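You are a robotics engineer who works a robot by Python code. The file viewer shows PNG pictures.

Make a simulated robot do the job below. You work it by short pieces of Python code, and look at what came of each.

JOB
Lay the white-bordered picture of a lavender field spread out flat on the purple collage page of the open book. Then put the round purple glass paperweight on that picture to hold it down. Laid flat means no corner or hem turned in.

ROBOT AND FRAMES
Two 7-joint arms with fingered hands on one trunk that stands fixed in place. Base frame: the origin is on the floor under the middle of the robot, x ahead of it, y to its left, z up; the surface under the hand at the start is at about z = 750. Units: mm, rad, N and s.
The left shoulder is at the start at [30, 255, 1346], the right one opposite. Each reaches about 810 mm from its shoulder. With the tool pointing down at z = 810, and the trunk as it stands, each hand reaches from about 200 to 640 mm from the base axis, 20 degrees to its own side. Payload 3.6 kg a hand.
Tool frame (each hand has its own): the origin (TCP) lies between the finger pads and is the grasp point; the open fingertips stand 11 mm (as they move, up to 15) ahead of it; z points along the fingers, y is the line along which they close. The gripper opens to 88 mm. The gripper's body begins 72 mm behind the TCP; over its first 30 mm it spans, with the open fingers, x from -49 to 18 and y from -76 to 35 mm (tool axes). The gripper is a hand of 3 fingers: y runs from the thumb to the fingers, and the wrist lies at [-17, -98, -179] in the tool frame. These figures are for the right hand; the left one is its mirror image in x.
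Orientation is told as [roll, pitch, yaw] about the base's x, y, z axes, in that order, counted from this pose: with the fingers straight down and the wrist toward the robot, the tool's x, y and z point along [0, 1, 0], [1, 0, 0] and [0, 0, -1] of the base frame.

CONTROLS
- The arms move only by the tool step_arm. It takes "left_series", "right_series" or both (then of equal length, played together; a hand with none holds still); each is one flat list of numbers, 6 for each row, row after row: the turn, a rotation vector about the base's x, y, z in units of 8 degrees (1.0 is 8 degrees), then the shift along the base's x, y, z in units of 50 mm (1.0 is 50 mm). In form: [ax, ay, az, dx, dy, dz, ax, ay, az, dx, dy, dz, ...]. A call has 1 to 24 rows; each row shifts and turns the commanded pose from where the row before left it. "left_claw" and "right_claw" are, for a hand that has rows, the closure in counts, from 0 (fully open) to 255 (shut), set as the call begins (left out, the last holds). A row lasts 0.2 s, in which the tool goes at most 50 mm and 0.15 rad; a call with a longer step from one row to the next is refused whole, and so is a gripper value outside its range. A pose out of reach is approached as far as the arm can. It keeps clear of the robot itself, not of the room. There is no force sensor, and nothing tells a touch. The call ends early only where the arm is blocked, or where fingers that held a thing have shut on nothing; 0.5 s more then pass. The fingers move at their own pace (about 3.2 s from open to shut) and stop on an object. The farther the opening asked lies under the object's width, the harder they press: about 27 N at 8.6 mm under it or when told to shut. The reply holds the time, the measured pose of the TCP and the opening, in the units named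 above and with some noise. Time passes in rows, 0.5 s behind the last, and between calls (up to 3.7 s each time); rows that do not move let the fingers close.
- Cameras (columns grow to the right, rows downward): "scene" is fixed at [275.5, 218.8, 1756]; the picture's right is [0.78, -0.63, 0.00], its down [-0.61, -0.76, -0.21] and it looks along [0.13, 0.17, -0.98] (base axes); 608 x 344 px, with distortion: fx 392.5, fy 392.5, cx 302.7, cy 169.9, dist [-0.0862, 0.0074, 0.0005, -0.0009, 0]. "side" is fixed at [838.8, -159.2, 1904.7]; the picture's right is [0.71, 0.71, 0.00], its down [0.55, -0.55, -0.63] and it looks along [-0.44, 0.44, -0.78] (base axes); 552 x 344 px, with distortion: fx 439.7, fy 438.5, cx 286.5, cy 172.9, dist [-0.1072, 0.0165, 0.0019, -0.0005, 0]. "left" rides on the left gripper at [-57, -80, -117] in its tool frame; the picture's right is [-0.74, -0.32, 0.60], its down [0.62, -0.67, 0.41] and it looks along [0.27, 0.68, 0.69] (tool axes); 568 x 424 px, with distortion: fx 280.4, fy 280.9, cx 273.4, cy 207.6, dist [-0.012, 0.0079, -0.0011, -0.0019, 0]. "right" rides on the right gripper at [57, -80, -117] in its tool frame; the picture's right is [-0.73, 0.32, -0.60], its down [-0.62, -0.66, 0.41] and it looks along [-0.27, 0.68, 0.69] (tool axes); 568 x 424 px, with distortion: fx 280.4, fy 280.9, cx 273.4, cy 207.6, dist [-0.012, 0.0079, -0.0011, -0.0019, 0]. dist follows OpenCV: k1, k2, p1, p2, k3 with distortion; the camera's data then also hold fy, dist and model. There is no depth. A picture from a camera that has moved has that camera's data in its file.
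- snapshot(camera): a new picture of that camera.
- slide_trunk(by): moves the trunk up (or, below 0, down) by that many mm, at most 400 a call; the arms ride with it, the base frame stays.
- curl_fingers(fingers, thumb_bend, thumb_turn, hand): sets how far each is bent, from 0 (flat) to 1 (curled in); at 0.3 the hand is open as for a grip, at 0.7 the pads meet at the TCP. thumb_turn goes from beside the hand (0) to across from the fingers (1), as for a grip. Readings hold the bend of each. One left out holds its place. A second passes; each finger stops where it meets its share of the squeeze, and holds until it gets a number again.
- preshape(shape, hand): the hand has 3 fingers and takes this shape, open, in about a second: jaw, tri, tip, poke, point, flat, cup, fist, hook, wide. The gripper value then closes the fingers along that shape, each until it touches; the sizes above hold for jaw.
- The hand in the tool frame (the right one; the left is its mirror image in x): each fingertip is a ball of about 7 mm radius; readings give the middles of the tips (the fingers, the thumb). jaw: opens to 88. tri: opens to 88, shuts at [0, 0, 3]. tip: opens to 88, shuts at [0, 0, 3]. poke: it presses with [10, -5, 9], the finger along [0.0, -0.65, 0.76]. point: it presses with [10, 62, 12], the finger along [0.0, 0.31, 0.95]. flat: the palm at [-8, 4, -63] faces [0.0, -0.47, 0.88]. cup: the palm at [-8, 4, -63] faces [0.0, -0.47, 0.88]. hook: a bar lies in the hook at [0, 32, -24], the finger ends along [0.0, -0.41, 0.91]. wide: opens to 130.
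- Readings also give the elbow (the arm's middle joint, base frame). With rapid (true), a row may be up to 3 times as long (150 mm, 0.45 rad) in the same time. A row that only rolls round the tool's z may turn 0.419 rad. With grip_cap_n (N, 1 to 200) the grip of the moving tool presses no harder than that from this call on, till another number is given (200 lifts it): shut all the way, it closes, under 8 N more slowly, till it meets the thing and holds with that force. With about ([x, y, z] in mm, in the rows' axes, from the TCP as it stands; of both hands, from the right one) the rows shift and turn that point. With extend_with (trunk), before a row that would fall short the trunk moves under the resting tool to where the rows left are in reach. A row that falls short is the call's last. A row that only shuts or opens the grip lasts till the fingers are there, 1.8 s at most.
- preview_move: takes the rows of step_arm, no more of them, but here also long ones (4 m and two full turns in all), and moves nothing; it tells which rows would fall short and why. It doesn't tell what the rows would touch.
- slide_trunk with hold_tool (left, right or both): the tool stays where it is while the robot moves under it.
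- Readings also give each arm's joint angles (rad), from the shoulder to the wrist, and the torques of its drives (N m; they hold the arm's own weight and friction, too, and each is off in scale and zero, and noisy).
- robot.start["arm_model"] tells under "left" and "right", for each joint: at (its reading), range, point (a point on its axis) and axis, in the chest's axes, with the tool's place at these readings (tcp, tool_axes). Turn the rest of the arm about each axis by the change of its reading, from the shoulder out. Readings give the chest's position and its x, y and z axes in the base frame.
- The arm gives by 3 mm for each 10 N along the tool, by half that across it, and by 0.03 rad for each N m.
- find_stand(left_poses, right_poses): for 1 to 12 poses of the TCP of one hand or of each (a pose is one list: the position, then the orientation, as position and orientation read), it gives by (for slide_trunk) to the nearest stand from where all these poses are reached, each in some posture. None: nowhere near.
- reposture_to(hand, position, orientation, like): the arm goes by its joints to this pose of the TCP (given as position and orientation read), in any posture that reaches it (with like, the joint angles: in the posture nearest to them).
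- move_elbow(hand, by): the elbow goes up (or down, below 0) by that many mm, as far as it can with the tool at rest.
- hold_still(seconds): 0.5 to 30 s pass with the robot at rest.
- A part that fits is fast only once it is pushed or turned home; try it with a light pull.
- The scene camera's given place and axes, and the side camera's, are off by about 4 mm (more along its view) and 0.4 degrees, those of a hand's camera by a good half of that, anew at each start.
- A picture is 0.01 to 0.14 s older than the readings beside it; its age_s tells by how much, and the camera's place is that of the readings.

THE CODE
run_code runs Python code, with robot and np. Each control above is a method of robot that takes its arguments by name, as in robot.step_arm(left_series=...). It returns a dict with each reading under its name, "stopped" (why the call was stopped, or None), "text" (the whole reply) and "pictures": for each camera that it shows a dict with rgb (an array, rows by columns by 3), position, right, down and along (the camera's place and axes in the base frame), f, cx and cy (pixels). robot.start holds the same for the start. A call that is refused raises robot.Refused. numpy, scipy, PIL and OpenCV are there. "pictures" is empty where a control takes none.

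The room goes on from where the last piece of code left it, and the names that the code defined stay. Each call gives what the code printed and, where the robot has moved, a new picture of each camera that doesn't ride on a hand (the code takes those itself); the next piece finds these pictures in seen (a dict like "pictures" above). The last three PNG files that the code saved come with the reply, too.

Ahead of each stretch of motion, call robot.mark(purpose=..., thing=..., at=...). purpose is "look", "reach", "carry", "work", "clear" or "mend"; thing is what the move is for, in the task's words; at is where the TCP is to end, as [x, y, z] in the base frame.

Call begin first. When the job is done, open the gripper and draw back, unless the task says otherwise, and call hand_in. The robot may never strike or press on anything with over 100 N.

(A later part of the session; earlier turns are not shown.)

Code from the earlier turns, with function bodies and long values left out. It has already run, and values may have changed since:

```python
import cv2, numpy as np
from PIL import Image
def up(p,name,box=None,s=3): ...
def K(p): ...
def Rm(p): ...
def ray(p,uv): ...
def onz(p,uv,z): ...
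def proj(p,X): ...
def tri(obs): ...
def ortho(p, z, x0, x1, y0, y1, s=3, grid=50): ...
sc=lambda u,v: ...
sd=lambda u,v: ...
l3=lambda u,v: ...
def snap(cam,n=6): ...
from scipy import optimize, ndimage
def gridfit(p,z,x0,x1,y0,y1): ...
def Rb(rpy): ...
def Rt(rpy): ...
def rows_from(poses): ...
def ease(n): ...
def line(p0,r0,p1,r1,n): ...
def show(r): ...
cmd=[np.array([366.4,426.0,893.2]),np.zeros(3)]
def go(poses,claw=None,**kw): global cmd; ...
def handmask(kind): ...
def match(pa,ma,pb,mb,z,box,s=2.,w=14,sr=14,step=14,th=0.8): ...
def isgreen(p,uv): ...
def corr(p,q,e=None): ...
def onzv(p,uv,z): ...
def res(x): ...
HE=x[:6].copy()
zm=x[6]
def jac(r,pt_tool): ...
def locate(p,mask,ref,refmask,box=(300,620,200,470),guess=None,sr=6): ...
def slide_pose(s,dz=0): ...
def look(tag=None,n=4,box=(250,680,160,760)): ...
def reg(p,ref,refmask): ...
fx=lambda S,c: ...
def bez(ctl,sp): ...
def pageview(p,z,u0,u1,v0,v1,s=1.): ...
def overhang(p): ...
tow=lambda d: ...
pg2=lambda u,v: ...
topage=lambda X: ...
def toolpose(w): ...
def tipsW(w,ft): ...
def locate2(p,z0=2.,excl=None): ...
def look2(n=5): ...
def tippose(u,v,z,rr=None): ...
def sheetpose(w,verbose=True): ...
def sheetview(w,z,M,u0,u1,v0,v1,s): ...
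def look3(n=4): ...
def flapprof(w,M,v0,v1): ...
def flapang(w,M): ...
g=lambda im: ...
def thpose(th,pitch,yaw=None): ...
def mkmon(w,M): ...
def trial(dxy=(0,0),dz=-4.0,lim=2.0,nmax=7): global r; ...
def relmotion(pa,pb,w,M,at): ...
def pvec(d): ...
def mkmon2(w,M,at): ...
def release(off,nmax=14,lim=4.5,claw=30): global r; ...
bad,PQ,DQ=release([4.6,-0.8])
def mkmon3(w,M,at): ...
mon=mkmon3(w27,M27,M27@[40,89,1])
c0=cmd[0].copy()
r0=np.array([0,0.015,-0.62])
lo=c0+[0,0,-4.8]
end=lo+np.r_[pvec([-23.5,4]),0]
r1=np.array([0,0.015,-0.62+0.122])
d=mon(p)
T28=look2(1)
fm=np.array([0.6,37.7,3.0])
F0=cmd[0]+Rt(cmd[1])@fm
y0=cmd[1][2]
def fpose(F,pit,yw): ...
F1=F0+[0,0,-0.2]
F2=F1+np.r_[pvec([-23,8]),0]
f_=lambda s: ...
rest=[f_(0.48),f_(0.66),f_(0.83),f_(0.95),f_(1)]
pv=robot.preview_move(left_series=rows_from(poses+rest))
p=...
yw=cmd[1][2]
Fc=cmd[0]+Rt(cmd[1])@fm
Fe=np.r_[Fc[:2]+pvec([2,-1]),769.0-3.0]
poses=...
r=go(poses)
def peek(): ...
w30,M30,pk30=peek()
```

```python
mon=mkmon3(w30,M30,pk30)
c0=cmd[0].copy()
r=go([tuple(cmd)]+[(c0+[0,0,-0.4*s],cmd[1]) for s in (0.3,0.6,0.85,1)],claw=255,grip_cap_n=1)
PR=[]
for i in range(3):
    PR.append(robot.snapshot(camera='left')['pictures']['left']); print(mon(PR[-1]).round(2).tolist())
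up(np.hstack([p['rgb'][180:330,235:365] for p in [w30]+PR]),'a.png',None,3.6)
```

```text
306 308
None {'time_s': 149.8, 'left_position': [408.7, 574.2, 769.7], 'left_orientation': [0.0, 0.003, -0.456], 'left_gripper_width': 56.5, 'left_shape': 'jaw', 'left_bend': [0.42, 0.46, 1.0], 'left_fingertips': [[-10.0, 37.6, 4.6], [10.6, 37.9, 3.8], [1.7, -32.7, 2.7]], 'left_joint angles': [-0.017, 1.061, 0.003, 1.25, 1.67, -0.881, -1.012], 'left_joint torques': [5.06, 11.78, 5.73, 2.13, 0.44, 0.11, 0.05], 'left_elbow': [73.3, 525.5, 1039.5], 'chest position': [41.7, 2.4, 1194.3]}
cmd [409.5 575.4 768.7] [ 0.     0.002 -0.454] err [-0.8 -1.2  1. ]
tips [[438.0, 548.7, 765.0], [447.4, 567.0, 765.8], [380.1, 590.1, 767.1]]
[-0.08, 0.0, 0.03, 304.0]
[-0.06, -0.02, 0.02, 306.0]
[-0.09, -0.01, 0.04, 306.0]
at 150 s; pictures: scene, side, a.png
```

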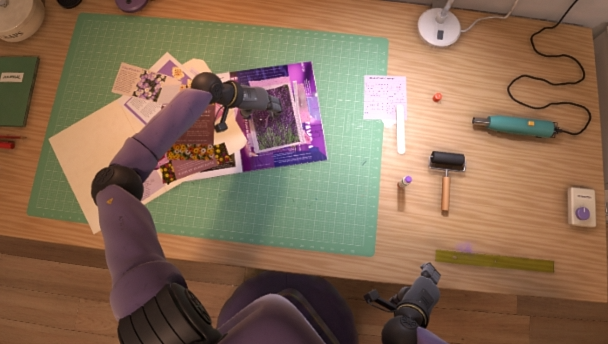

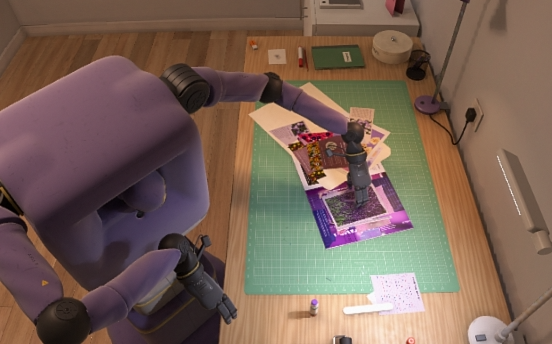

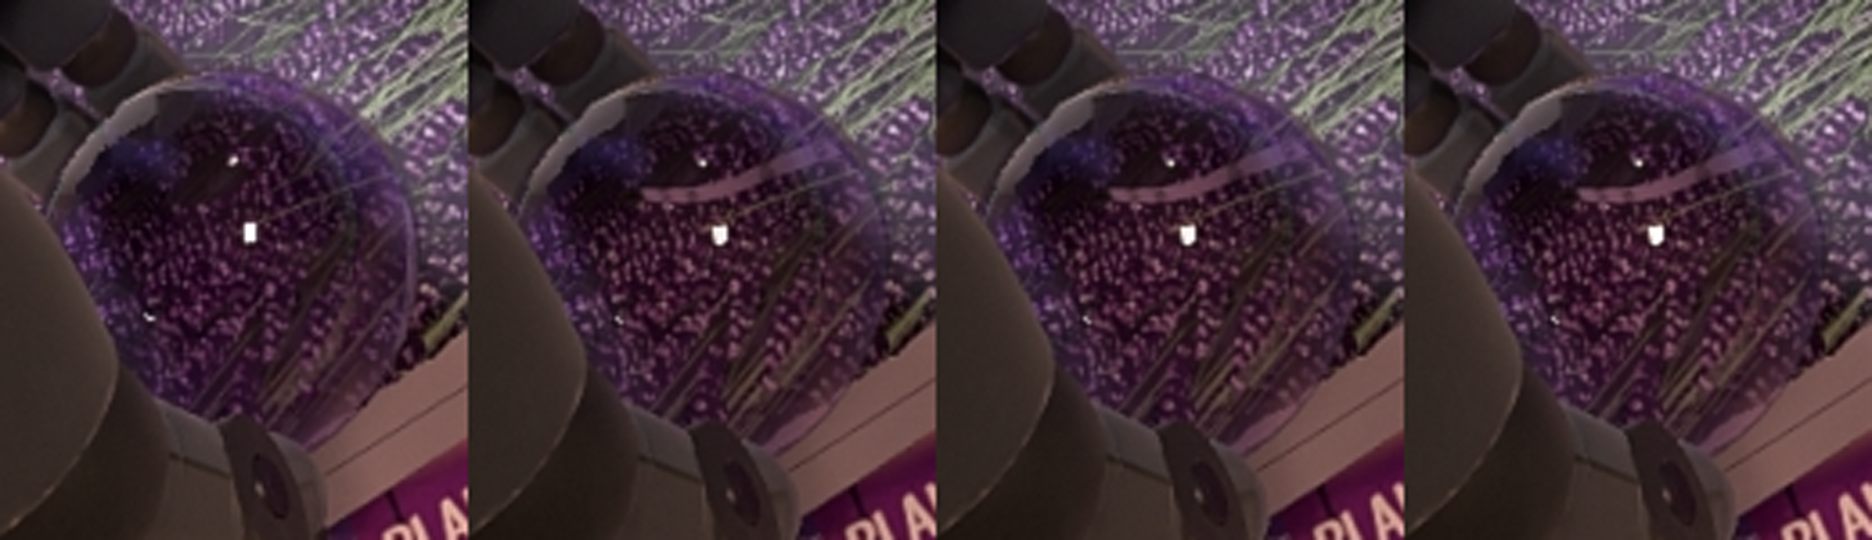

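```python
def release2(nmax=14,lim=3.5,claw=55,lat=0.):
    global r
    c0=cmd[0].copy()
    robot.mark(purpose='clear',thing='round purple glass paperweight',at=[float(v) for v in c0+[0,0,1.5]])
    r=go([tuple(cmd),tuple(cmd),(c0+[0,0,1.5],cmd[1])],claw=claw,grip_cap_n=10)
    pics=[];D=[];bad=False
    for i in range(nmax):
        p=robot.snapshot(camera='left')['pictures']['left']; pics.append(p); D.append(mon(p)); print(i,D[-1].round(2).tolist())
        if i>=2 and (np.linalg.norm(D[-1][:2])>lim or abs(D[-1][2])>4) and (np.linalg.norm((D[-1]-D[-3])[:2])>0.5 or abs(D[-1][2]-D[-3][2])>0.6): bad=True;break
    if bad:
        v=(D[-1]-D[-3])[:2]/0.6
        sh=pvec(D[-1][:2]+v*1.2); ex=Rt(cmd[1])[:2,0]
        tg=cmd[0]+np.r_[ex*(ex@sh+lat)+0.6*(sh-ex*(ex@sh)),0]
        robot.mark(purpose='mend',thing='round purple glass paperweight',at=[float(v) for v in tg])
        r=go([tuple(cmd)]+line(cmd[0],cmd[1],tg,cmd[1],2)[-2:]+[(tg,cmd[1])]*4,claw=255)
        p=robot.snapshot(camera='left')['pictures']['left']; pics.append(p)
    return bad,pics,np.array(D)
bad,PS,DS=release2(lat=-4.5)
print(bad)
n_=min(len(PS),10); ims=[p['rgb'][180:330,235:365] for p in PS[:n_]]
while len(ims)%5: ims.append(ims[0]*0)
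up(np.vstack([np.hstack(ims[i:i+5]) for i in range(0,len(ims),5)]),'b.png',None,2.9)
up(PS[-1],'a.png',None,2.8)
```

```text
None {'time_s': 151.2, 'left_position': [407.7, 575.9, 771.2], 'left_orientation': [0.0, 0.003, -0.456], 'left_gripper_width': 70.1, 'left_shape': 'jaw', 'left_bend': [0.39, 0.38, 0.98], 'left_fingertips': [[-10.8, 41.9, 4.0], [9.6, 41.5, 3.4], [0.1, -43.2, 2.7]], 'left_joint angles': [-0.016, 1.061, 0.005, 1.25, 1.67, -0.883, -1.012], 'left_joint torques': [4.52, 11.7, 5.64, 1.9, 0.42, 0.04, -0.01], 'left_elbow': [73.3, 525.5, 1039.5], 'chest position': [41.6, 2.3, 1194.4]}
cmd [409.5 575.4 770.2] [ 0.     0.002 -0.454] err [-1.8  0.5  1. ]
tips [[440.6, 547.8, 767.1], [449.2, 566.2, 767.7], [369.0, 595.0, 768.6]]
0 [1.45, -0.0, 0.63, 290.0]
1 [1.49, -0.82, 1.06, 306.0]
2 [2.05, -0.77, 1.23, 296.0]
3 [2.36, -1.38, 1.52, 293.0]
4 [2.87, -1.34, 1.86, 297.0]
5 [3.16, -1.54, 2.1, 306.0]
None {'time_s': 154.8, 'left_position': [408.7, 568.1, 771.5], 'left_orientation': [0.0, 0.003, -0.456], 'left_gripper_width': 56.2, 'left_shape': 'jaw', 'left_bend': [0.45, 0.44, 0.99], 'left_fingertips': [[-9.9, 34.3, 3.5], [10.5, 34.4, 4.3], [0.3, -37.1, 2.3]], 'left_joint angles': [-0.038, 1.065, 0.007, 1.286, 1.658, -0.866, -0.981], 'left_joint torques': [4.73, 10.98, 5.4, 1.96, 0.32, 0.13, 0.02], 'left_elbow': [69.2, 528.2, 1039.1], 'chest position': [41.6, 2.3, 1194.3]}
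cmd [409.  568.2 770.2] [ 0.     0.002 -0.454] err [-0.3 -0.1  1.3]
tips [[435.1, 544.1, 767.9], [444.2, 562.4, 767.1], [375.5, 584.7, 769.3]]
True
at 155 s; pictures: scene, side, b.png, a.png
```

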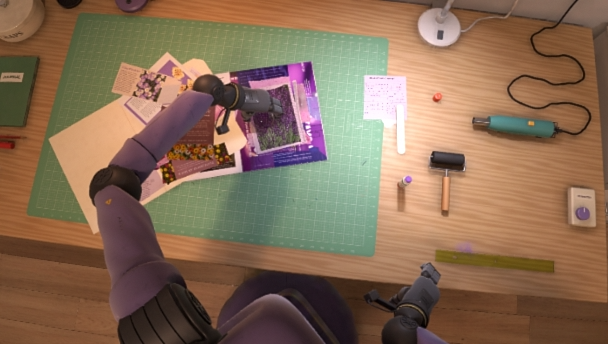

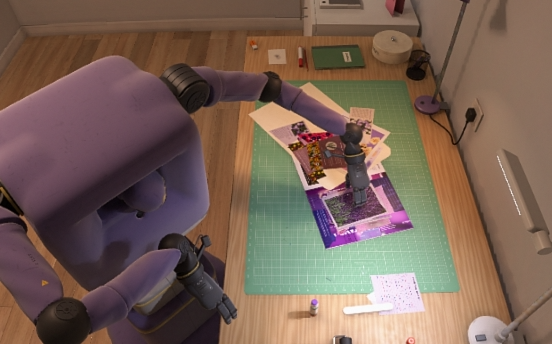

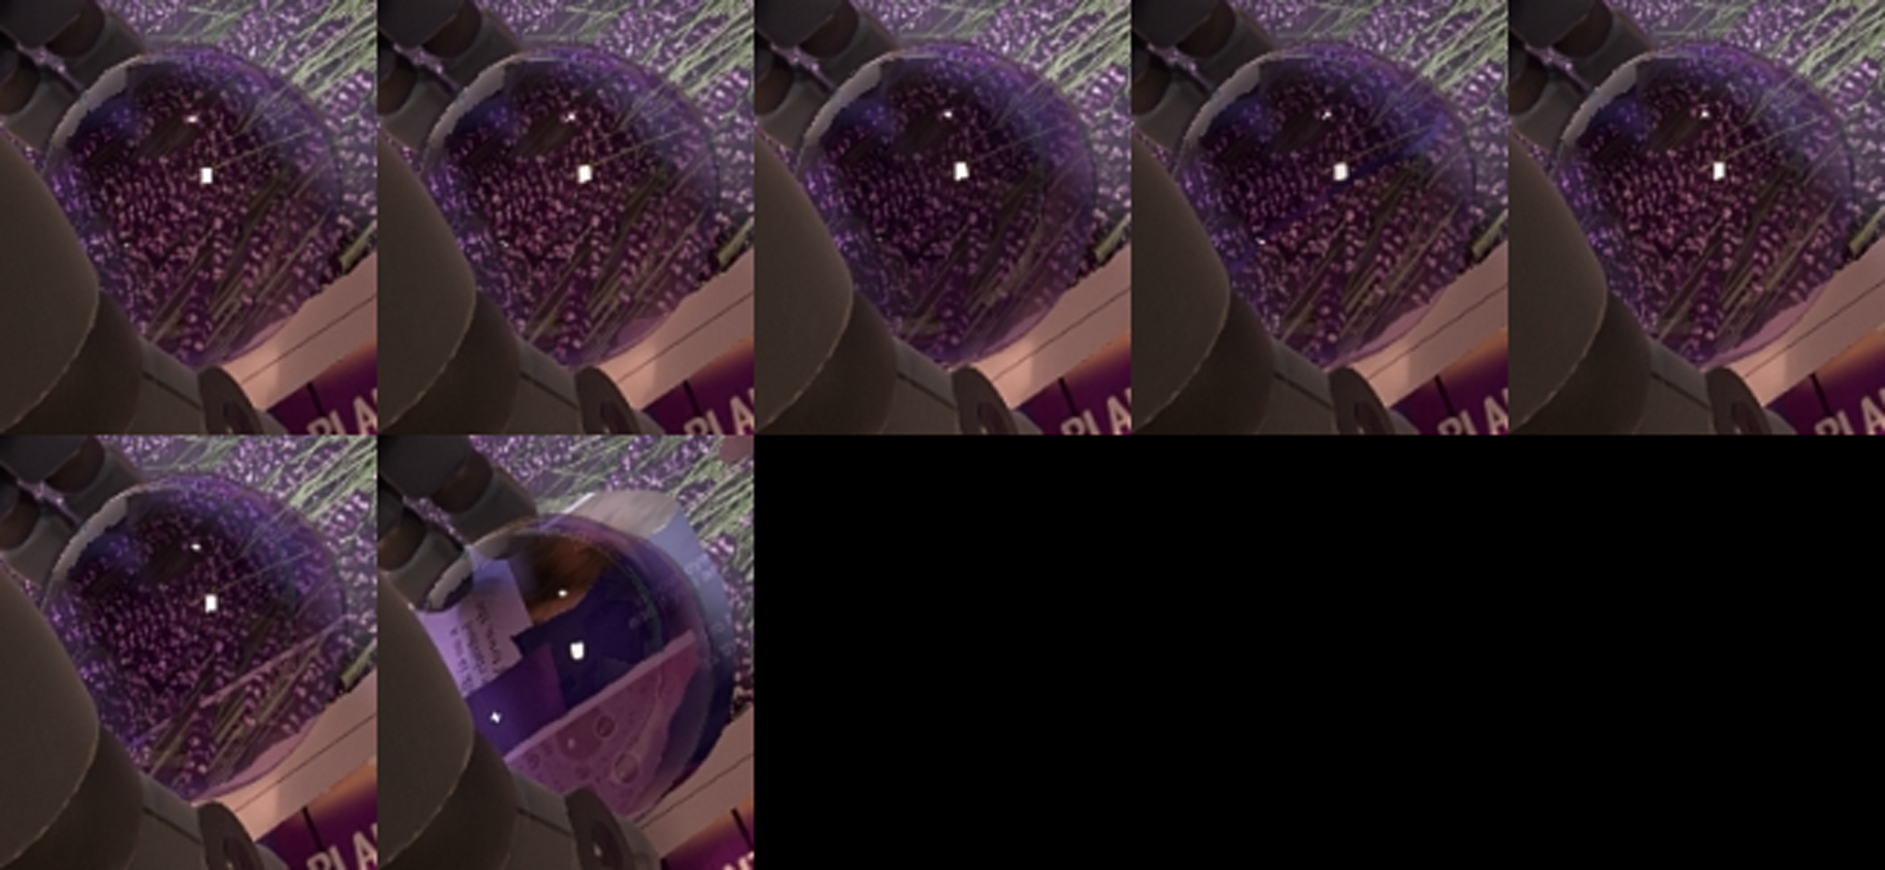

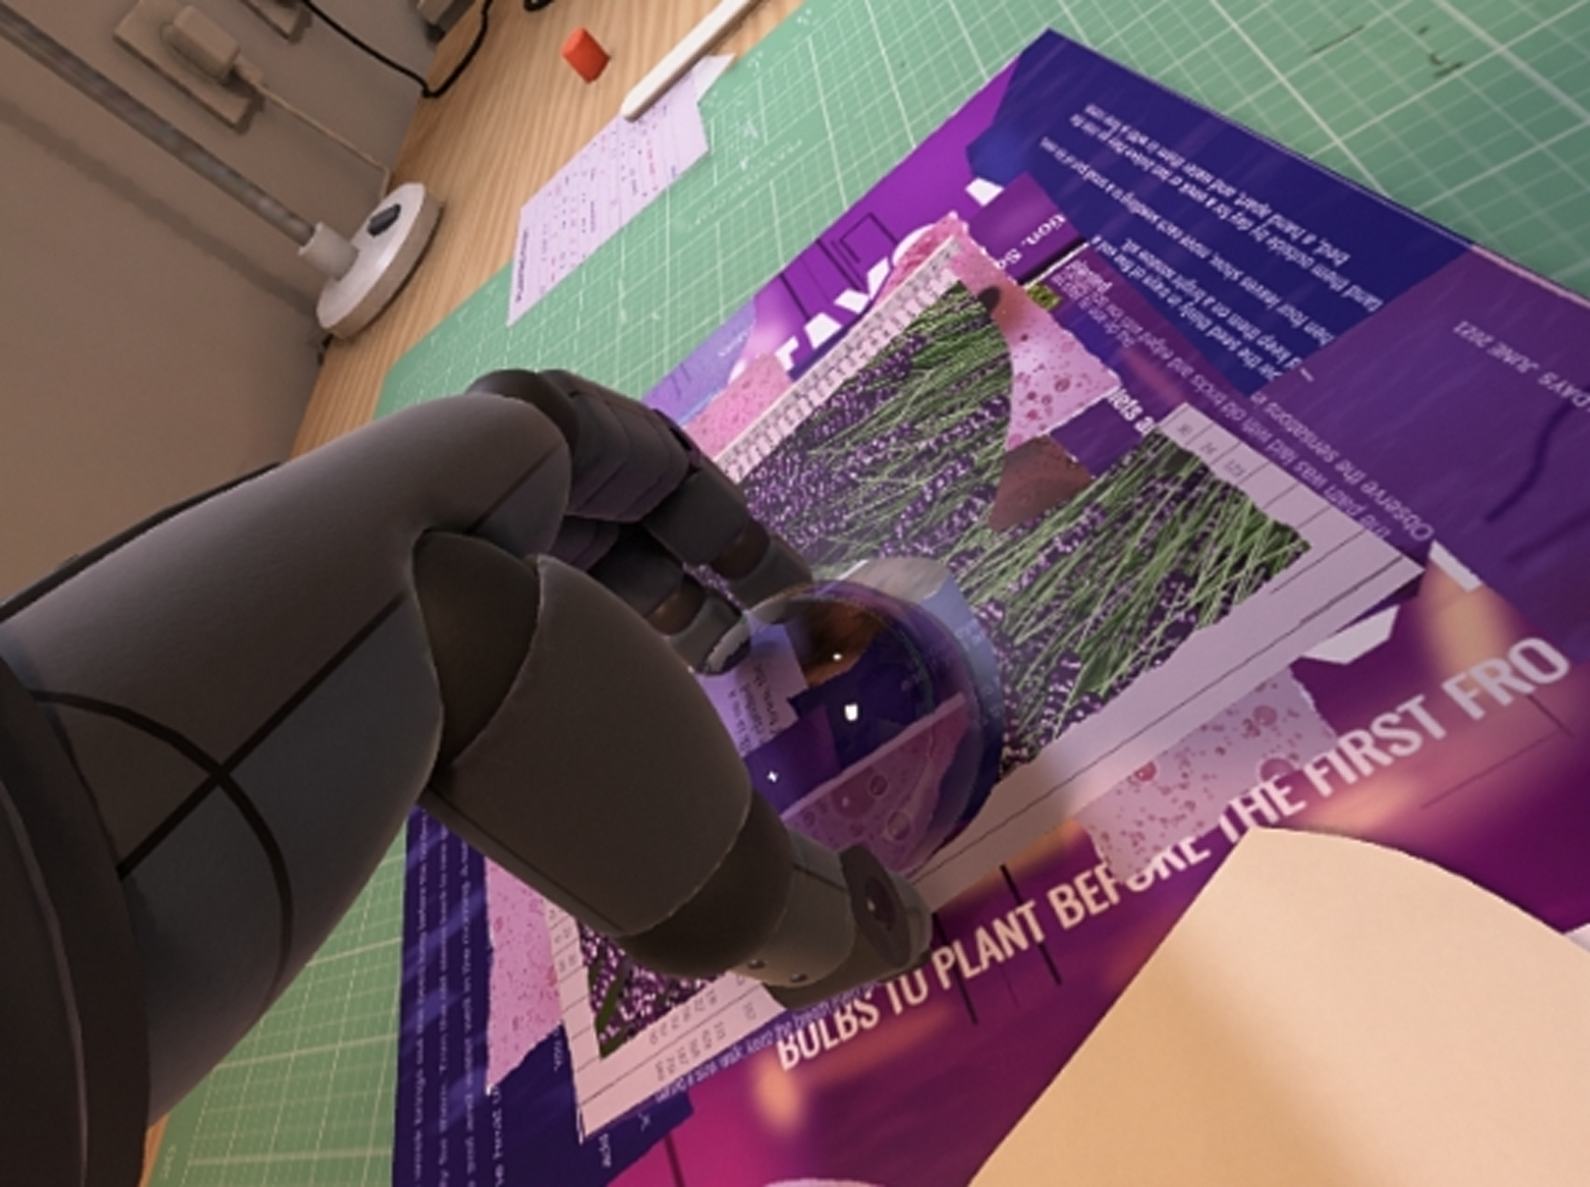

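```python
def peek(off=(0,0)):
    p=robot.snapshot(camera='left')['pictures']['left']
    w=locate2(p); M=sheetpose(w)[2]; tp,Rr=toolpose(w)
    pk=topage(tp+Rr@np.r_[off,0])[:2]
    print('TCP',topage(tp).round(2),'tilt',Rr[2,:2].round(4),'puck on sheet',(cv2.invertAffineTransform(M)@np.r_[pk,1]).round(1),'tips z',np.round(tipsW(w,r['left_fingertips']),1)[:,2])
    up(p,'a.png',None,2.8)
    return w,M,pk
w31,M31,pk31=peek((0,-0.5))
wS=locate2(PS[-1]);MS=sheetpose(wS)[2]
wQ=corr(PQ[0],HE,[-0.0037,-0.0061,-0.0027,-2.7448,-1.1625,0.9664]);MQ=sheetpose(wQ)[2]
ims=[sheetview(wS,zm+3.8,MS,-10,155,-10,190,4),sheetview(wQ,zm+3.8,MQ,-10,155,-10,190,4)]
for a in ims:
    for s in range(0,150,20): cv2.putText(a,str(s),(int((s+10)*4)-5,15),0,0.45,(255,255,0),1); cv2.line(a,(int((s+10)*4),18),(int((s+10)*4),30),(255,255,0),1)
    for s in range(0,190,20): cv2.putText(a,str(s),(0,int((190-s)*4)+4),0,0.45,(255,255,0),1)
Image.fromarray(np.hstack(ims)).save('b.png')
```

```text
335 [-0.0002 -0.0027 -0.0006 -0.6933 -2.0463  1.9626] 0.1
n 1229 centre [-121.76  138.2 ] deg 3.55 scale 0.9975
TCP [-153.99  140.96  771.31] tilt [ 0.0001 -0.0031] puck on sheet [33.4 93.8] tips z [767.7 766.9 769.1]
363 [-0.0001 -0.0027 -0.0006 -0.6451 -2.0607  1.9068] 0.1
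n 774 centre [-121.93  138.43] deg 4.49 scale 0.9979
n 830 centre [-115.95  132.56] deg -8.78 scale 1.0077
at 156 s; pictures: a.png, b.png
```

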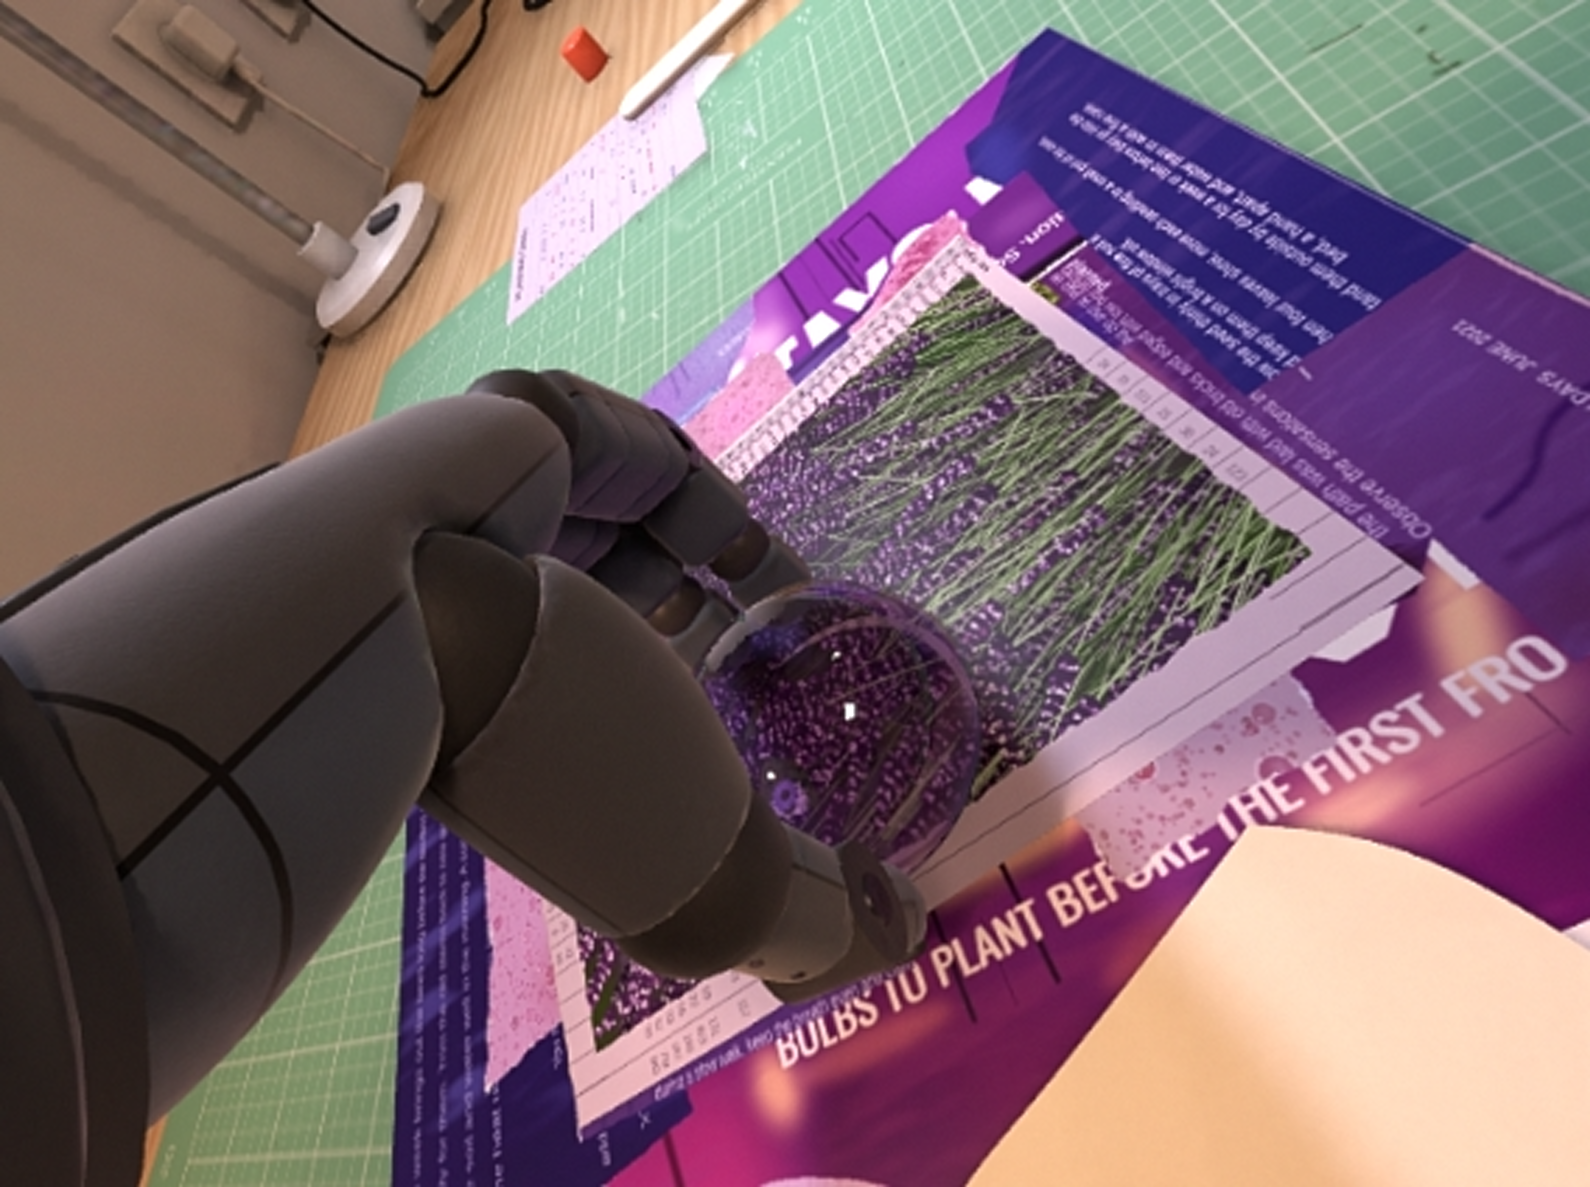

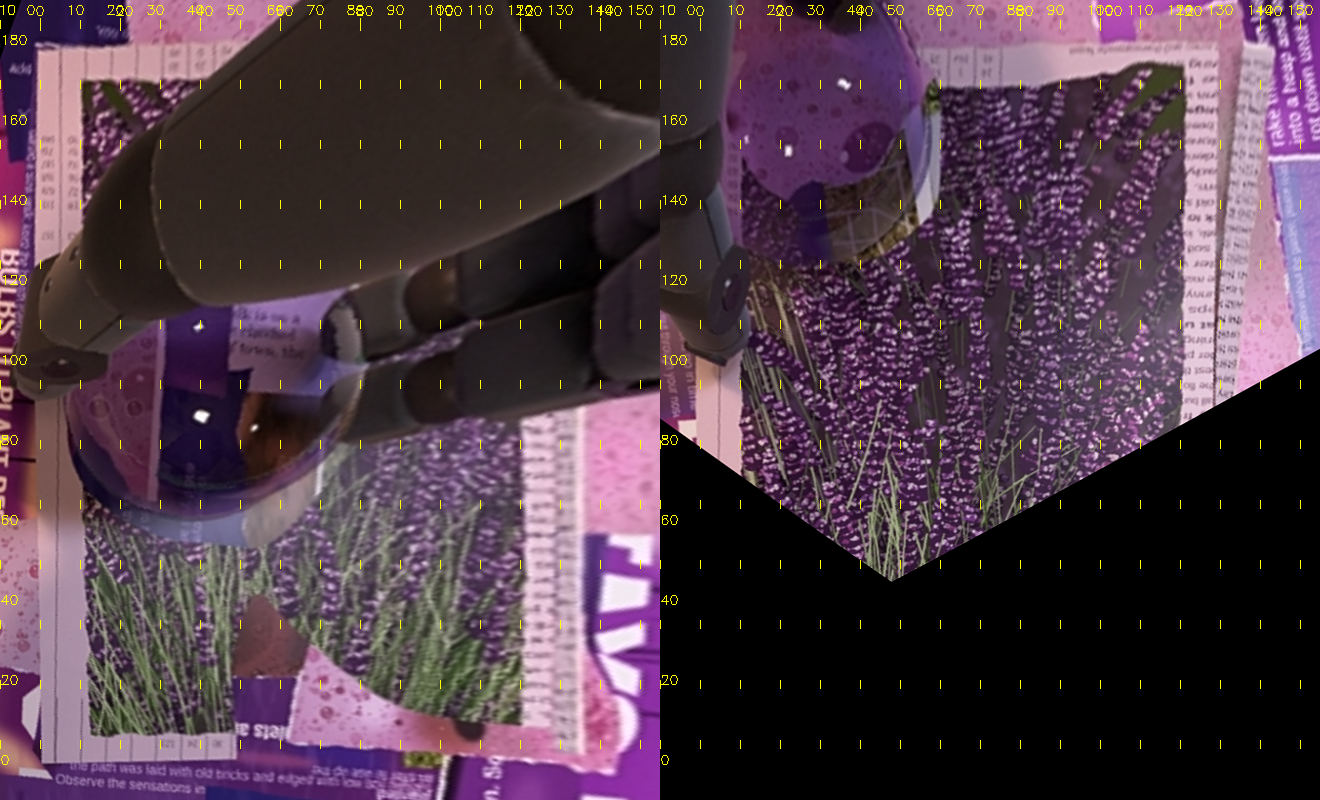

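```python
w=w30;M=M30;Mi=cv2.invertAffineTransform(M)
ref=PR[0]
g0=cv2.cvtColor(ref['rgb'],cv2.COLOR_RGB2GRAY)
mask=np.full(g0.shape,255,np.uint8)
cv2.fillPoly(mask,[np.array([[0,0],[130,0],[130,140],[200,115],[260,135],[310,175],[360,200],[372,260],[365,345],[290,375],[210,350],[160,310],[110,424],[0,424]])],0)
P0=cv2.goodFeaturesToTrack(g0,4000,0.001,4,mask=mask).reshape(-1,2)
Q=np.array([topage(onz(w,p,zm+3.6))[:2] for p in P0]);S=Q@Mi[:,:2].T+Mi[:,2]
onpage=(Q[:,0]<-8)&(Q[:,0]>-198)&(Q[:,1]>8)&(Q[:,1]<275)
ons=(S[:,0]>8)&(S[:,0]<118)&(S[:,1]>8)&(S[:,1]<168)
offp=onpage&((S[:,0]<-10)|(S[:,0]>160)|(S[:,1]>192)|(S[:,1]<-14))
grn=np.array([isgreen(w,p) for p in P0])&((Q[:,0]>25)|(Q[:,1]<-20)|(Q[:,1]>300))
X=np.array([onz(w,p,zm if g_ else zm+3.6) for p,g_ in zip(P0,grn)])
print(ons.sum(),offp.sum(),grn.sum())
from scipy.spatial.transform import Rotation as Rot
def camd(w,e):
    q=dict(w);R_=Rot.from_rotvec(e[:3])
    for k in('right','down','along'):q[k]=R_.apply(w[k])
    q['position']=np.array(w['position'])+e[3:6];return q
for i,p in enumerate(PR[1:]+PS[:6]):
    g1=cv2.cvtColor(p['rgb'],cv2.COLOR_RGB2GRAY)
    P1,st,_=cv2.calcOpticalFlowPyrLK(g0,g1,P0,None,winSize=(11,11),maxLevel=3);st=st.ravel()>0
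    k=(ons|offp|grn)&st;c_=X[ons].mean(0)
    def res(e):
        Y=X.copy();Y[offp,2]+=e[6]
        Y[ons]=Rot.from_rotvec([0,0,e[10]]).apply(X[ons]-c_)+c_+e[7:10]
        return (proj(camd(w,e),Y[k])-P1[k]).ravel()
    so=optimize.least_squares(res,np.zeros(11),loss='soft_l1',f_scale=0.1,x_scale='jac')
    so=optimize.least_squares(res,so.x,loss='cauchy',f_scale=0.1,x_scale='jac')
    rr=np.linalg.norm(so.fun.reshape(-1,2),axis=1)
    print(i,'page dz',so.x[6].round(2),'sheet',so.x[7:10].round(2),'res',np.median(rr[ons[k]]).round(3),np.median(rr[offp[k]]).round(3))
# sunk frame against the calm one after it
w=w31;Mi=cv2.invertAffineTransform(M31);g0=cv2.cvtColor(w['rgb'],cv2.COLOR_RGB2GRAY);g1=cv2.cvtColor(PS[-1]['rgb'],cv2.COLOR_RGB2GRAY)
P0=cv2.goodFeaturesToTrack(g0,4000,0.001,4,mask=mask).reshape(-1,2)
P1,st,_=cv2.calcOpticalFlowPyrLK(g0,g1,P0,None,winSize=(11,11),maxLevel=1)
Q=np.array([topage(onz(w,p,zm+3.6))[:2] for p in P0])
for nm,k in (('page near',(Q[:,0]<-8)&(Q[:,0]>-198)&(Q[:,1]>8)&(Q[:,1]<35)),('mat near',(Q[:,1]<-20)&(Q[:,0]<0)),('page far',(Q[:,0]<-8)&(Q[:,1]>238)&(Q[:,1]<275))):
    print(nm,k.sum(),np.median((P1-P0)[k],0).round(3))
```

```text
397 240 210
0 page dz 0.02 sheet [ 0.01 -0.    0.01] res 0.016 0.02
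1 page dz 2.95 sheet [ 0.02 -0.01  2.91] res 0.039 0.05
2 page dz 0.2 sheet [ 1.48 -1.12  0.73] res 0.167 0.069
3 page dz 0.06 sheet [ 2.09 -1.65  0.07] res 0.096 0.073
4 page dz 0.16 sheet [ 2.6  -2.13  0.29] res 0.175 0.147
5 page dz -0.06 sheet [ 3.16 -2.67 -0.16] res 0.089 0.071
6 page dz 0.08 sheet [ 3.6  -3.04  0.44] res 0.151 0.061
7 page dz 0.21 sheet [ 3.98 -3.34  0.64] res 0.141 0.107
page near 105 [0.443 0.525]
mat near 34 [-16.344 -13.933]
page far 70 [0.314 0.437]
at 156 s; pictures: none, as the robot has not moved
```

```python
def zfit(w,M,ref,frames):
    Mi=cv2.invertAffineTransform(M)
    bl=lambda p:cv2.GaussianBlur(cv2.cvtColor(p['rgb'],cv2.COLOR_RGB2GRAY),(0,0),0.8)
    g0=bl(ref)
    P0=cv2.goodFeaturesToTrack(g0,5000,0.0002,4,mask=mask).reshape(-1,2)
    Q=np.array([topage(onz(w,p,zm+3.6))[:2] for p in P0]);S=Q@Mi[:,:2].T+Mi[:,2]
    onpage=(Q[:,0]<-8)&(Q[:,0]>-198)&(Q[:,1]>8)&(Q[:,1]<275)
    ons=(S[:,0]>8)&(S[:,0]<118)&(S[:,1]>8)&(S[:,1]<168)
    offp=onpage&((S[:,0]<-10)|(S[:,0]>160)|(S[:,1]>192)|(S[:,1]<-14))
    grn=np.array([isgreen(w,p) for p in P0])&((Q[:,0]>25)|(Q[:,1]<-20)|(Q[:,1]>300))
    X=np.array([onz(w,p,zm if g_ else zm+3.6) for p,g_ in zip(P0,grn)])
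    for i,p in enumerate(frames):
        g1=bl(p); g1=np.clip(g1*(cv2.GaussianBlur(g0.astype(np.float32),(0,0),12)/np.maximum(1,cv2.GaussianBlur(g1.astype(np.float32),(0,0),12))),0,255).round().astype(np.uint8)
        P1,st,_=cv2.calcOpticalFlowPyrLK(g0,g1,P0,None,winSize=(11,11),maxLevel=3);st=st.ravel()>0
        Hh,_=cv2.findHomography(P0[offp&st],P1[offp&st],cv2.RANSAC,0.4)
        ini=cv2.perspectiveTransform(P0[grn][None],Hh)[0]
        P1[grn],s2,_=cv2.calcOpticalFlowPyrLK(g0,g1,P0[grn],ini.copy(),winSize=(15,15),maxLevel=0,flags=cv2.OPTFLOW_USE_INITIAL_FLOW);st[grn]=s2.ravel()>0
        k=(ons|offp|grn)&st;c_=X[ons].mean(0)
        def res(e):
            Y=X.copy();Y[offp]+=[e[11],e[12],e[6]]
            Y[ons]=Rot.from_rotvec([e[13],e[14],e[10]]).apply(X[ons]-c_)+c_+e[7:10]
            return (proj(camd(w,e),Y[k])-P1[k]).ravel()
        so=optimize.least_squares(res,np.zeros(15),loss='soft_l1',f_scale=0.1,x_scale='jac')
        so=optimize.least_squares(res,so.x,loss='cauchy',f_scale=0.1,x_scale='jac')
        rr=np.linalg.norm(so.fun.reshape(-1,2),axis=1)
        print(i,'page',so.x[[11,12,6]].round(2),'mat-page px',np.median(P1[grn]-ini,0).round(2),'sheet',so.x[7:10].round(2),so.x[13:15].round(4),'res',[np.median(rr[m[k]]).round(3) for m in (ons,offp,grn)])
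zfit(w30,M30,PR[0],PR[1:]+PS[:6]); zfit(w31,M31,w31,[PS[-1]])
```

```text
0 page [ 0.   -0.   -0.01] mat-page px [-0.   -0.01] sheet [ 0. -0. -0.] [-0.      0.0001] res [np.float64(0.013), np.float64(0.022), np.float64(0.038)]
1 page [ 0.   -0.01 -0.01] mat-page px [-0.02 -0.01] sheet [ 0.01 -0.01 -0.02] [ 0.0001 -0.    ] res [np.float64(0.013), np.float64(0.019), np.float64(0.04)]
2 page [-0.03  0.05  0.01] mat-page px [ 0.02 -0.08] sheet [ 1.67 -1.28  0.15] [-0.0047 -0.0092] res [np.float64(0.119), np.float64(0.084), np.float64(0.092)]
3 page [-0.04  0.06  0.01] mat-page px [ 0.05 -0.06] sheet [ 2.03 -1.62 -0.01] [-0.0016 -0.0004] res [np.float64(0.104), np.float64(0.093), np.float64(0.08)]
4 page [-0.02  0.04 -0.01] mat-page px [ 0.04 -0.1 ] sheet [ 2.62 -2.2  -0.04] [-0.001  -0.0066] res [np.float64(0.147), np.float64(0.086), np.float64(0.082)]
5 page [-0.02  0.03 -0.01] mat-page px [ 0.02 -0.08] sheet [ 3.07 -2.65 -0.09] [ 0.0014 -0.0007] res [np.float64(0.13), np.float64(0.085), np.float64(0.086)]
6 page [-0.02  0.03 -0.01] mat-page px [ 0.04 -0.09] sheet [ 3.66 -3.14  0.11] [-0.0074 -0.0034] res [np.float64(0.143), np.float64(0.085), np.float64(0.085)]
7 page [-0.03  0.05  0.  ] mat-page px [ 0.04 -0.08] sheet [ 3.96 -3.4   0.3 ] [-0.0017 -0.004 ] res [np.float64(0.155), np.float64(0.086), np.float64(0.083)]
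0 page [-0.01  0.03 -0.  ] mat-page px [ 0.05 -0.05] sheet [ 0.79 -0.36 -0.16] [ 0.0013 -0.003 ] res [np.float64(0.124), np.float64(0.073), np.float64(0.073)]
at 156 s; pictures: none, as the robot has not moved
```

```python
want=M31@[18,97,1]; d_=pvec(want-pk31); print(want,d_)
c0=cmd[0].copy(); tg=np.r_[c0[:2]+d_,769.8]
robot.mark(purpose='mend',thing='round purple glass paperweight',at=[float(v) for v in tg])
pts,ds,L=bez([c0,c0+[0,0,5],tg+[0,0,5],tg],[2,5,6,4,1.5,0.6])
r=go([tuple(cmd)]+[(p_,cmd[1]) for p_ in pts])
r=go([tuple(cmd)]*2,claw=255,grip_cap_n=1)
w32,M32,pk32=peek((0,-0.5))
```

```text
[-170.04308388  143.20377031] [-12.33186295   9.75581206]
None {'time_s': 157.2, 'left_position': [397.4, 577.9, 771.1], 'left_orientation': [0.0, 0.003, -0.456], 'left_gripper_width': 53.1, 'left_shape': 'jaw', 'left_bend': [0.47, 0.45, 1.0], 'left_fingertips': [[-9.8, 31.7, 3.7], [9.3, 31.7, 4.0], [2.2, -36.1, 2.8]], 'left_joint angles': [-0.093, 1.086, 0.033, 1.276, 1.716, -0.855, -1.03], 'left_joint torques': [4.12, 11.49, 5.96, 2.07, 0.46, 0.17, 0.05], 'left_elbow': [59.1, 533.1, 1047.2], 'chest position': [42.3, 1.3, 1197.1]}
cmd [396.7 577.9 769.8] [ 0.     0.002 -0.454] err [ 0.7 -0.   1.3]
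tips [[421.5, 555.1, 767.3], [429.9, 572.3, 767.0], [366.0, 595.8, 768.4]]
None {'time_s': 157.8, 'left_position': [397.0, 578.0, 770.9], 'left_orientation': [0.0, 0.003, -0.456], 'left_gripper_width': 53.5, 'left_shape': 'jaw', 'left_bend': [0.47, 0.45, 0.99], 'left_fingertips': [[-9.8, 33.4, 3.3], [9.8, 33.2, 3.1], [-0.3, -37.3, 3.0]], 'left_joint angles': [-0.094, 1.086, 0.033, 1.276, 1.716, -0.855, -1.028], 'left_joint torques': [5.0, 11.78, 5.69, 1.95, 0.42, 0.14, 0.06], 'left_elbow': [59.1, 533.1, 1047.2], 'chest position': [42.2, 1.3, 1197.1]}
cmd [396.7 577.9 769.8] [ 0.     0.002 -0.454] err [0.3 0.1 1.1]
tips [[422.7, 554.5, 767.5], [431.1, 572.2, 767.7], [363.4, 594.2, 768.0]]
323 [ 0.0026 -0.0023  0.0002  0.0075 -0.7536  0.8117] 0.1
n 1074 centre [-121.83  138.17] deg 3.6 scale 0.9969
TCP [-169.58  143.27  771.41] tilt [ 0.0003 -0.0026] puck on sheet [18.  97.1] tips z [768.  768.2 768.5]
at 158 s; pictures: scene, side, a.png
```

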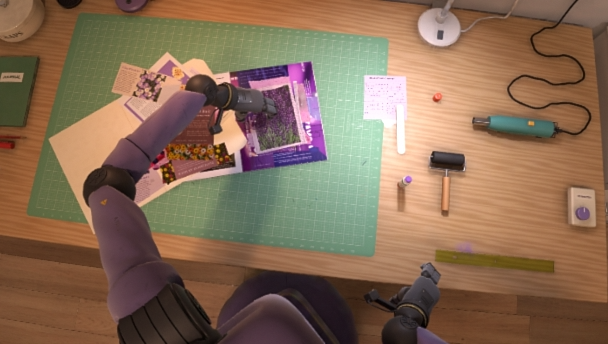

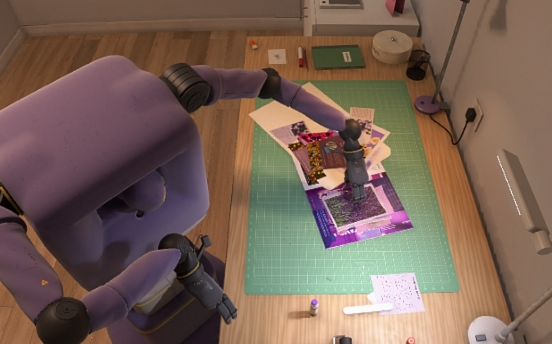

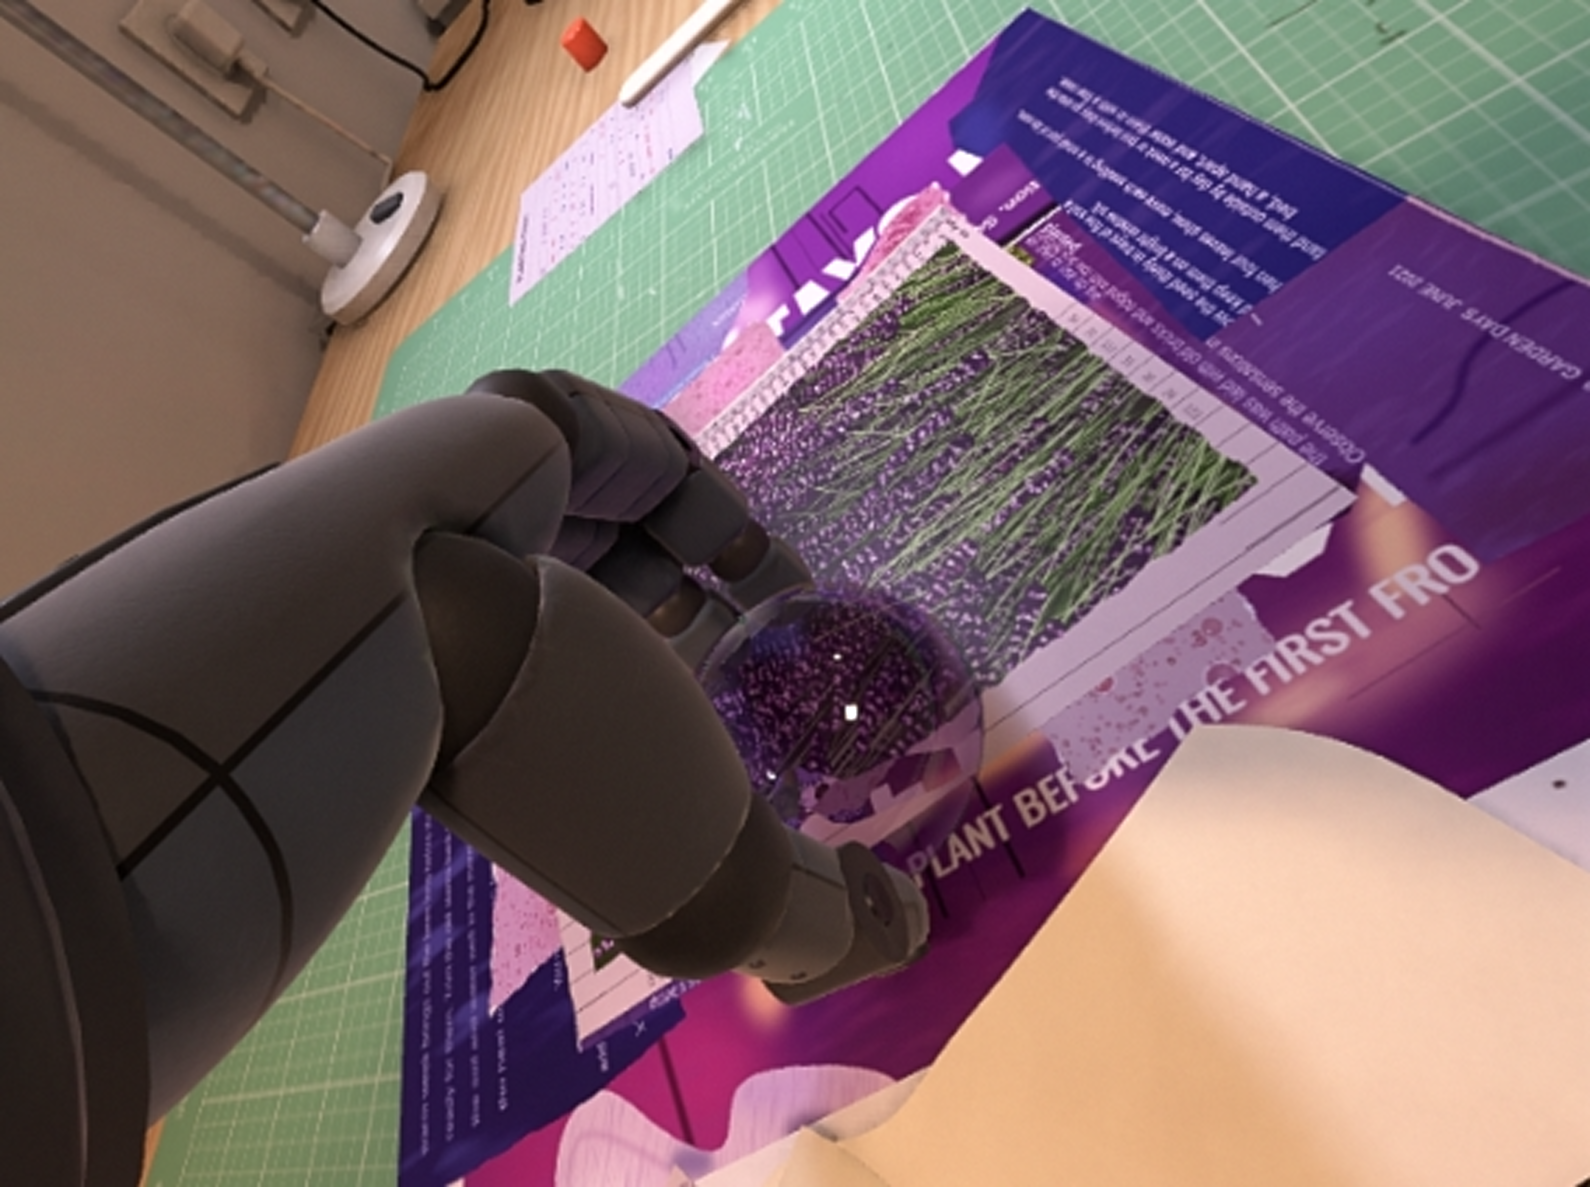

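```python
mon=mkmon3(w32,M32,pk32)
def release3(nmax=14,lim=3.5,claw=55,lat=0.):
    global r
    c0=cmd[0].copy()
    robot.mark(purpose='clear',thing='round purple glass paperweight',at=[float(v) for v in c0])
    r=go([tuple(cmd),tuple(cmd)],claw=claw,grip_cap_n=10)
    pics=[];D=[];bad=False
    for i in range(nmax):
        p=robot.snapshot(camera='left')['pictures']['left']; pics.append(p); D.append(mon(p)); print(i,D[-1].round(2).tolist())
        if i>=2 and (np.linalg.norm(D[-1][:2])>lim or abs(D[-1][2])>3) and (np.linalg.norm((D[-1]-D[-3])[:2])>0.4 or abs(D[-1][2]-D[-3][2])>0.4): bad=True;break
    if bad:
        v=(D[-1]-D[-3])[:2]/0.6
        sh=pvec(D[-1][:2]+v*1.2); ex=Rt(cmd[1])[:2,0]
        tg=cmd[0]+np.r_[ex*(ex@sh+lat)+0.3*(sh-ex*(ex@sh)),0]
        robot.mark(purpose='mend',thing='round purple glass paperweight',at=[float(v) for v in tg])
        r=go([tuple(cmd)]+line(cmd[0],cmd[1],tg,cmd[1],2)[-2:]+[(tg,cmd[1])]*5,claw=255)
        p=robot.snapshot(camera='left')['pictures']['left']; pics.append(p)
    n_=min(len(pics),15); ims=[p['rgb'][180:330,235:365] for p in pics[:n_]]
    while len(ims)%5: ims.append(ims[0]*0)
    up(np.vstack([np.hstack(ims[i:i+5]) for i in range(0,len(ims),5)]),'b.png',None,2.6)
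    up(pics[-1],'a.png',None,2.8)
    return bad,pics,np.array(D)
bad,PT,DT=release3()
print(bad)
```

```text
247 300
None {'time_s': 158.9, 'left_position': [397.1, 577.9, 771.2], 'left_orientation': [0.0, 0.003, -0.456], 'left_gripper_width': 68.9, 'left_shape': 'jaw', 'left_bend': [0.39, 0.39, 0.98], 'left_fingertips': [[-9.6, 42.0, 3.9], [10.5, 41.8, 3.4], [0.2, -42.7, 1.9]], 'left_joint angles': [-0.094, 1.086, 0.033, 1.278, 1.716, -0.855, -1.028], 'left_joint torques': [4.41, 11.59, 5.57, 1.9, 0.38, 0.14, 0.03], 'left_elbow': [59.1, 533.1, 1047.2], 'chest position': [42.1, 1.2, 1197.1]}
cmd [396.7 577.9 769.8] [ 0.     0.002 -0.454] err [ 0.4 -0.   1.4]
tips [[430.6, 550.8, 767.2], [439.2, 568.9, 767.7], [358.8, 596.9, 769.4]]
0 [0.49, -0.12, 0.02, 247.0]
1 [0.49, -0.1, 0.01, 247.0]
2 [0.46, -0.04, 0.02, 247.0]
3 [0.56, -0.1, -0.04, 237.0]
4 [0.47, -0.08, 0.03, 247.0]
5 [0.5, -0.11, 0.01, 247.0]
6 [0.44, -0.07, 0.06, 226.0]
7 [0.5, -0.09, 0.02, 247.0]
8 [0.5, -0.11, 0.01, 234.0]
9 [0.48, -0.03, 0.01, 236.0]
10 [0.49, -0.09, 0.02, 247.0]
11 [0.44, -0.02, 0.02, 243.0]
12 [0.5, -0.11, 0.01, 247.0]
13 [0.51, -0.08, 0.01, 247.0]
False
at 159 s; pictures: scene, side, b.png, a.png
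```

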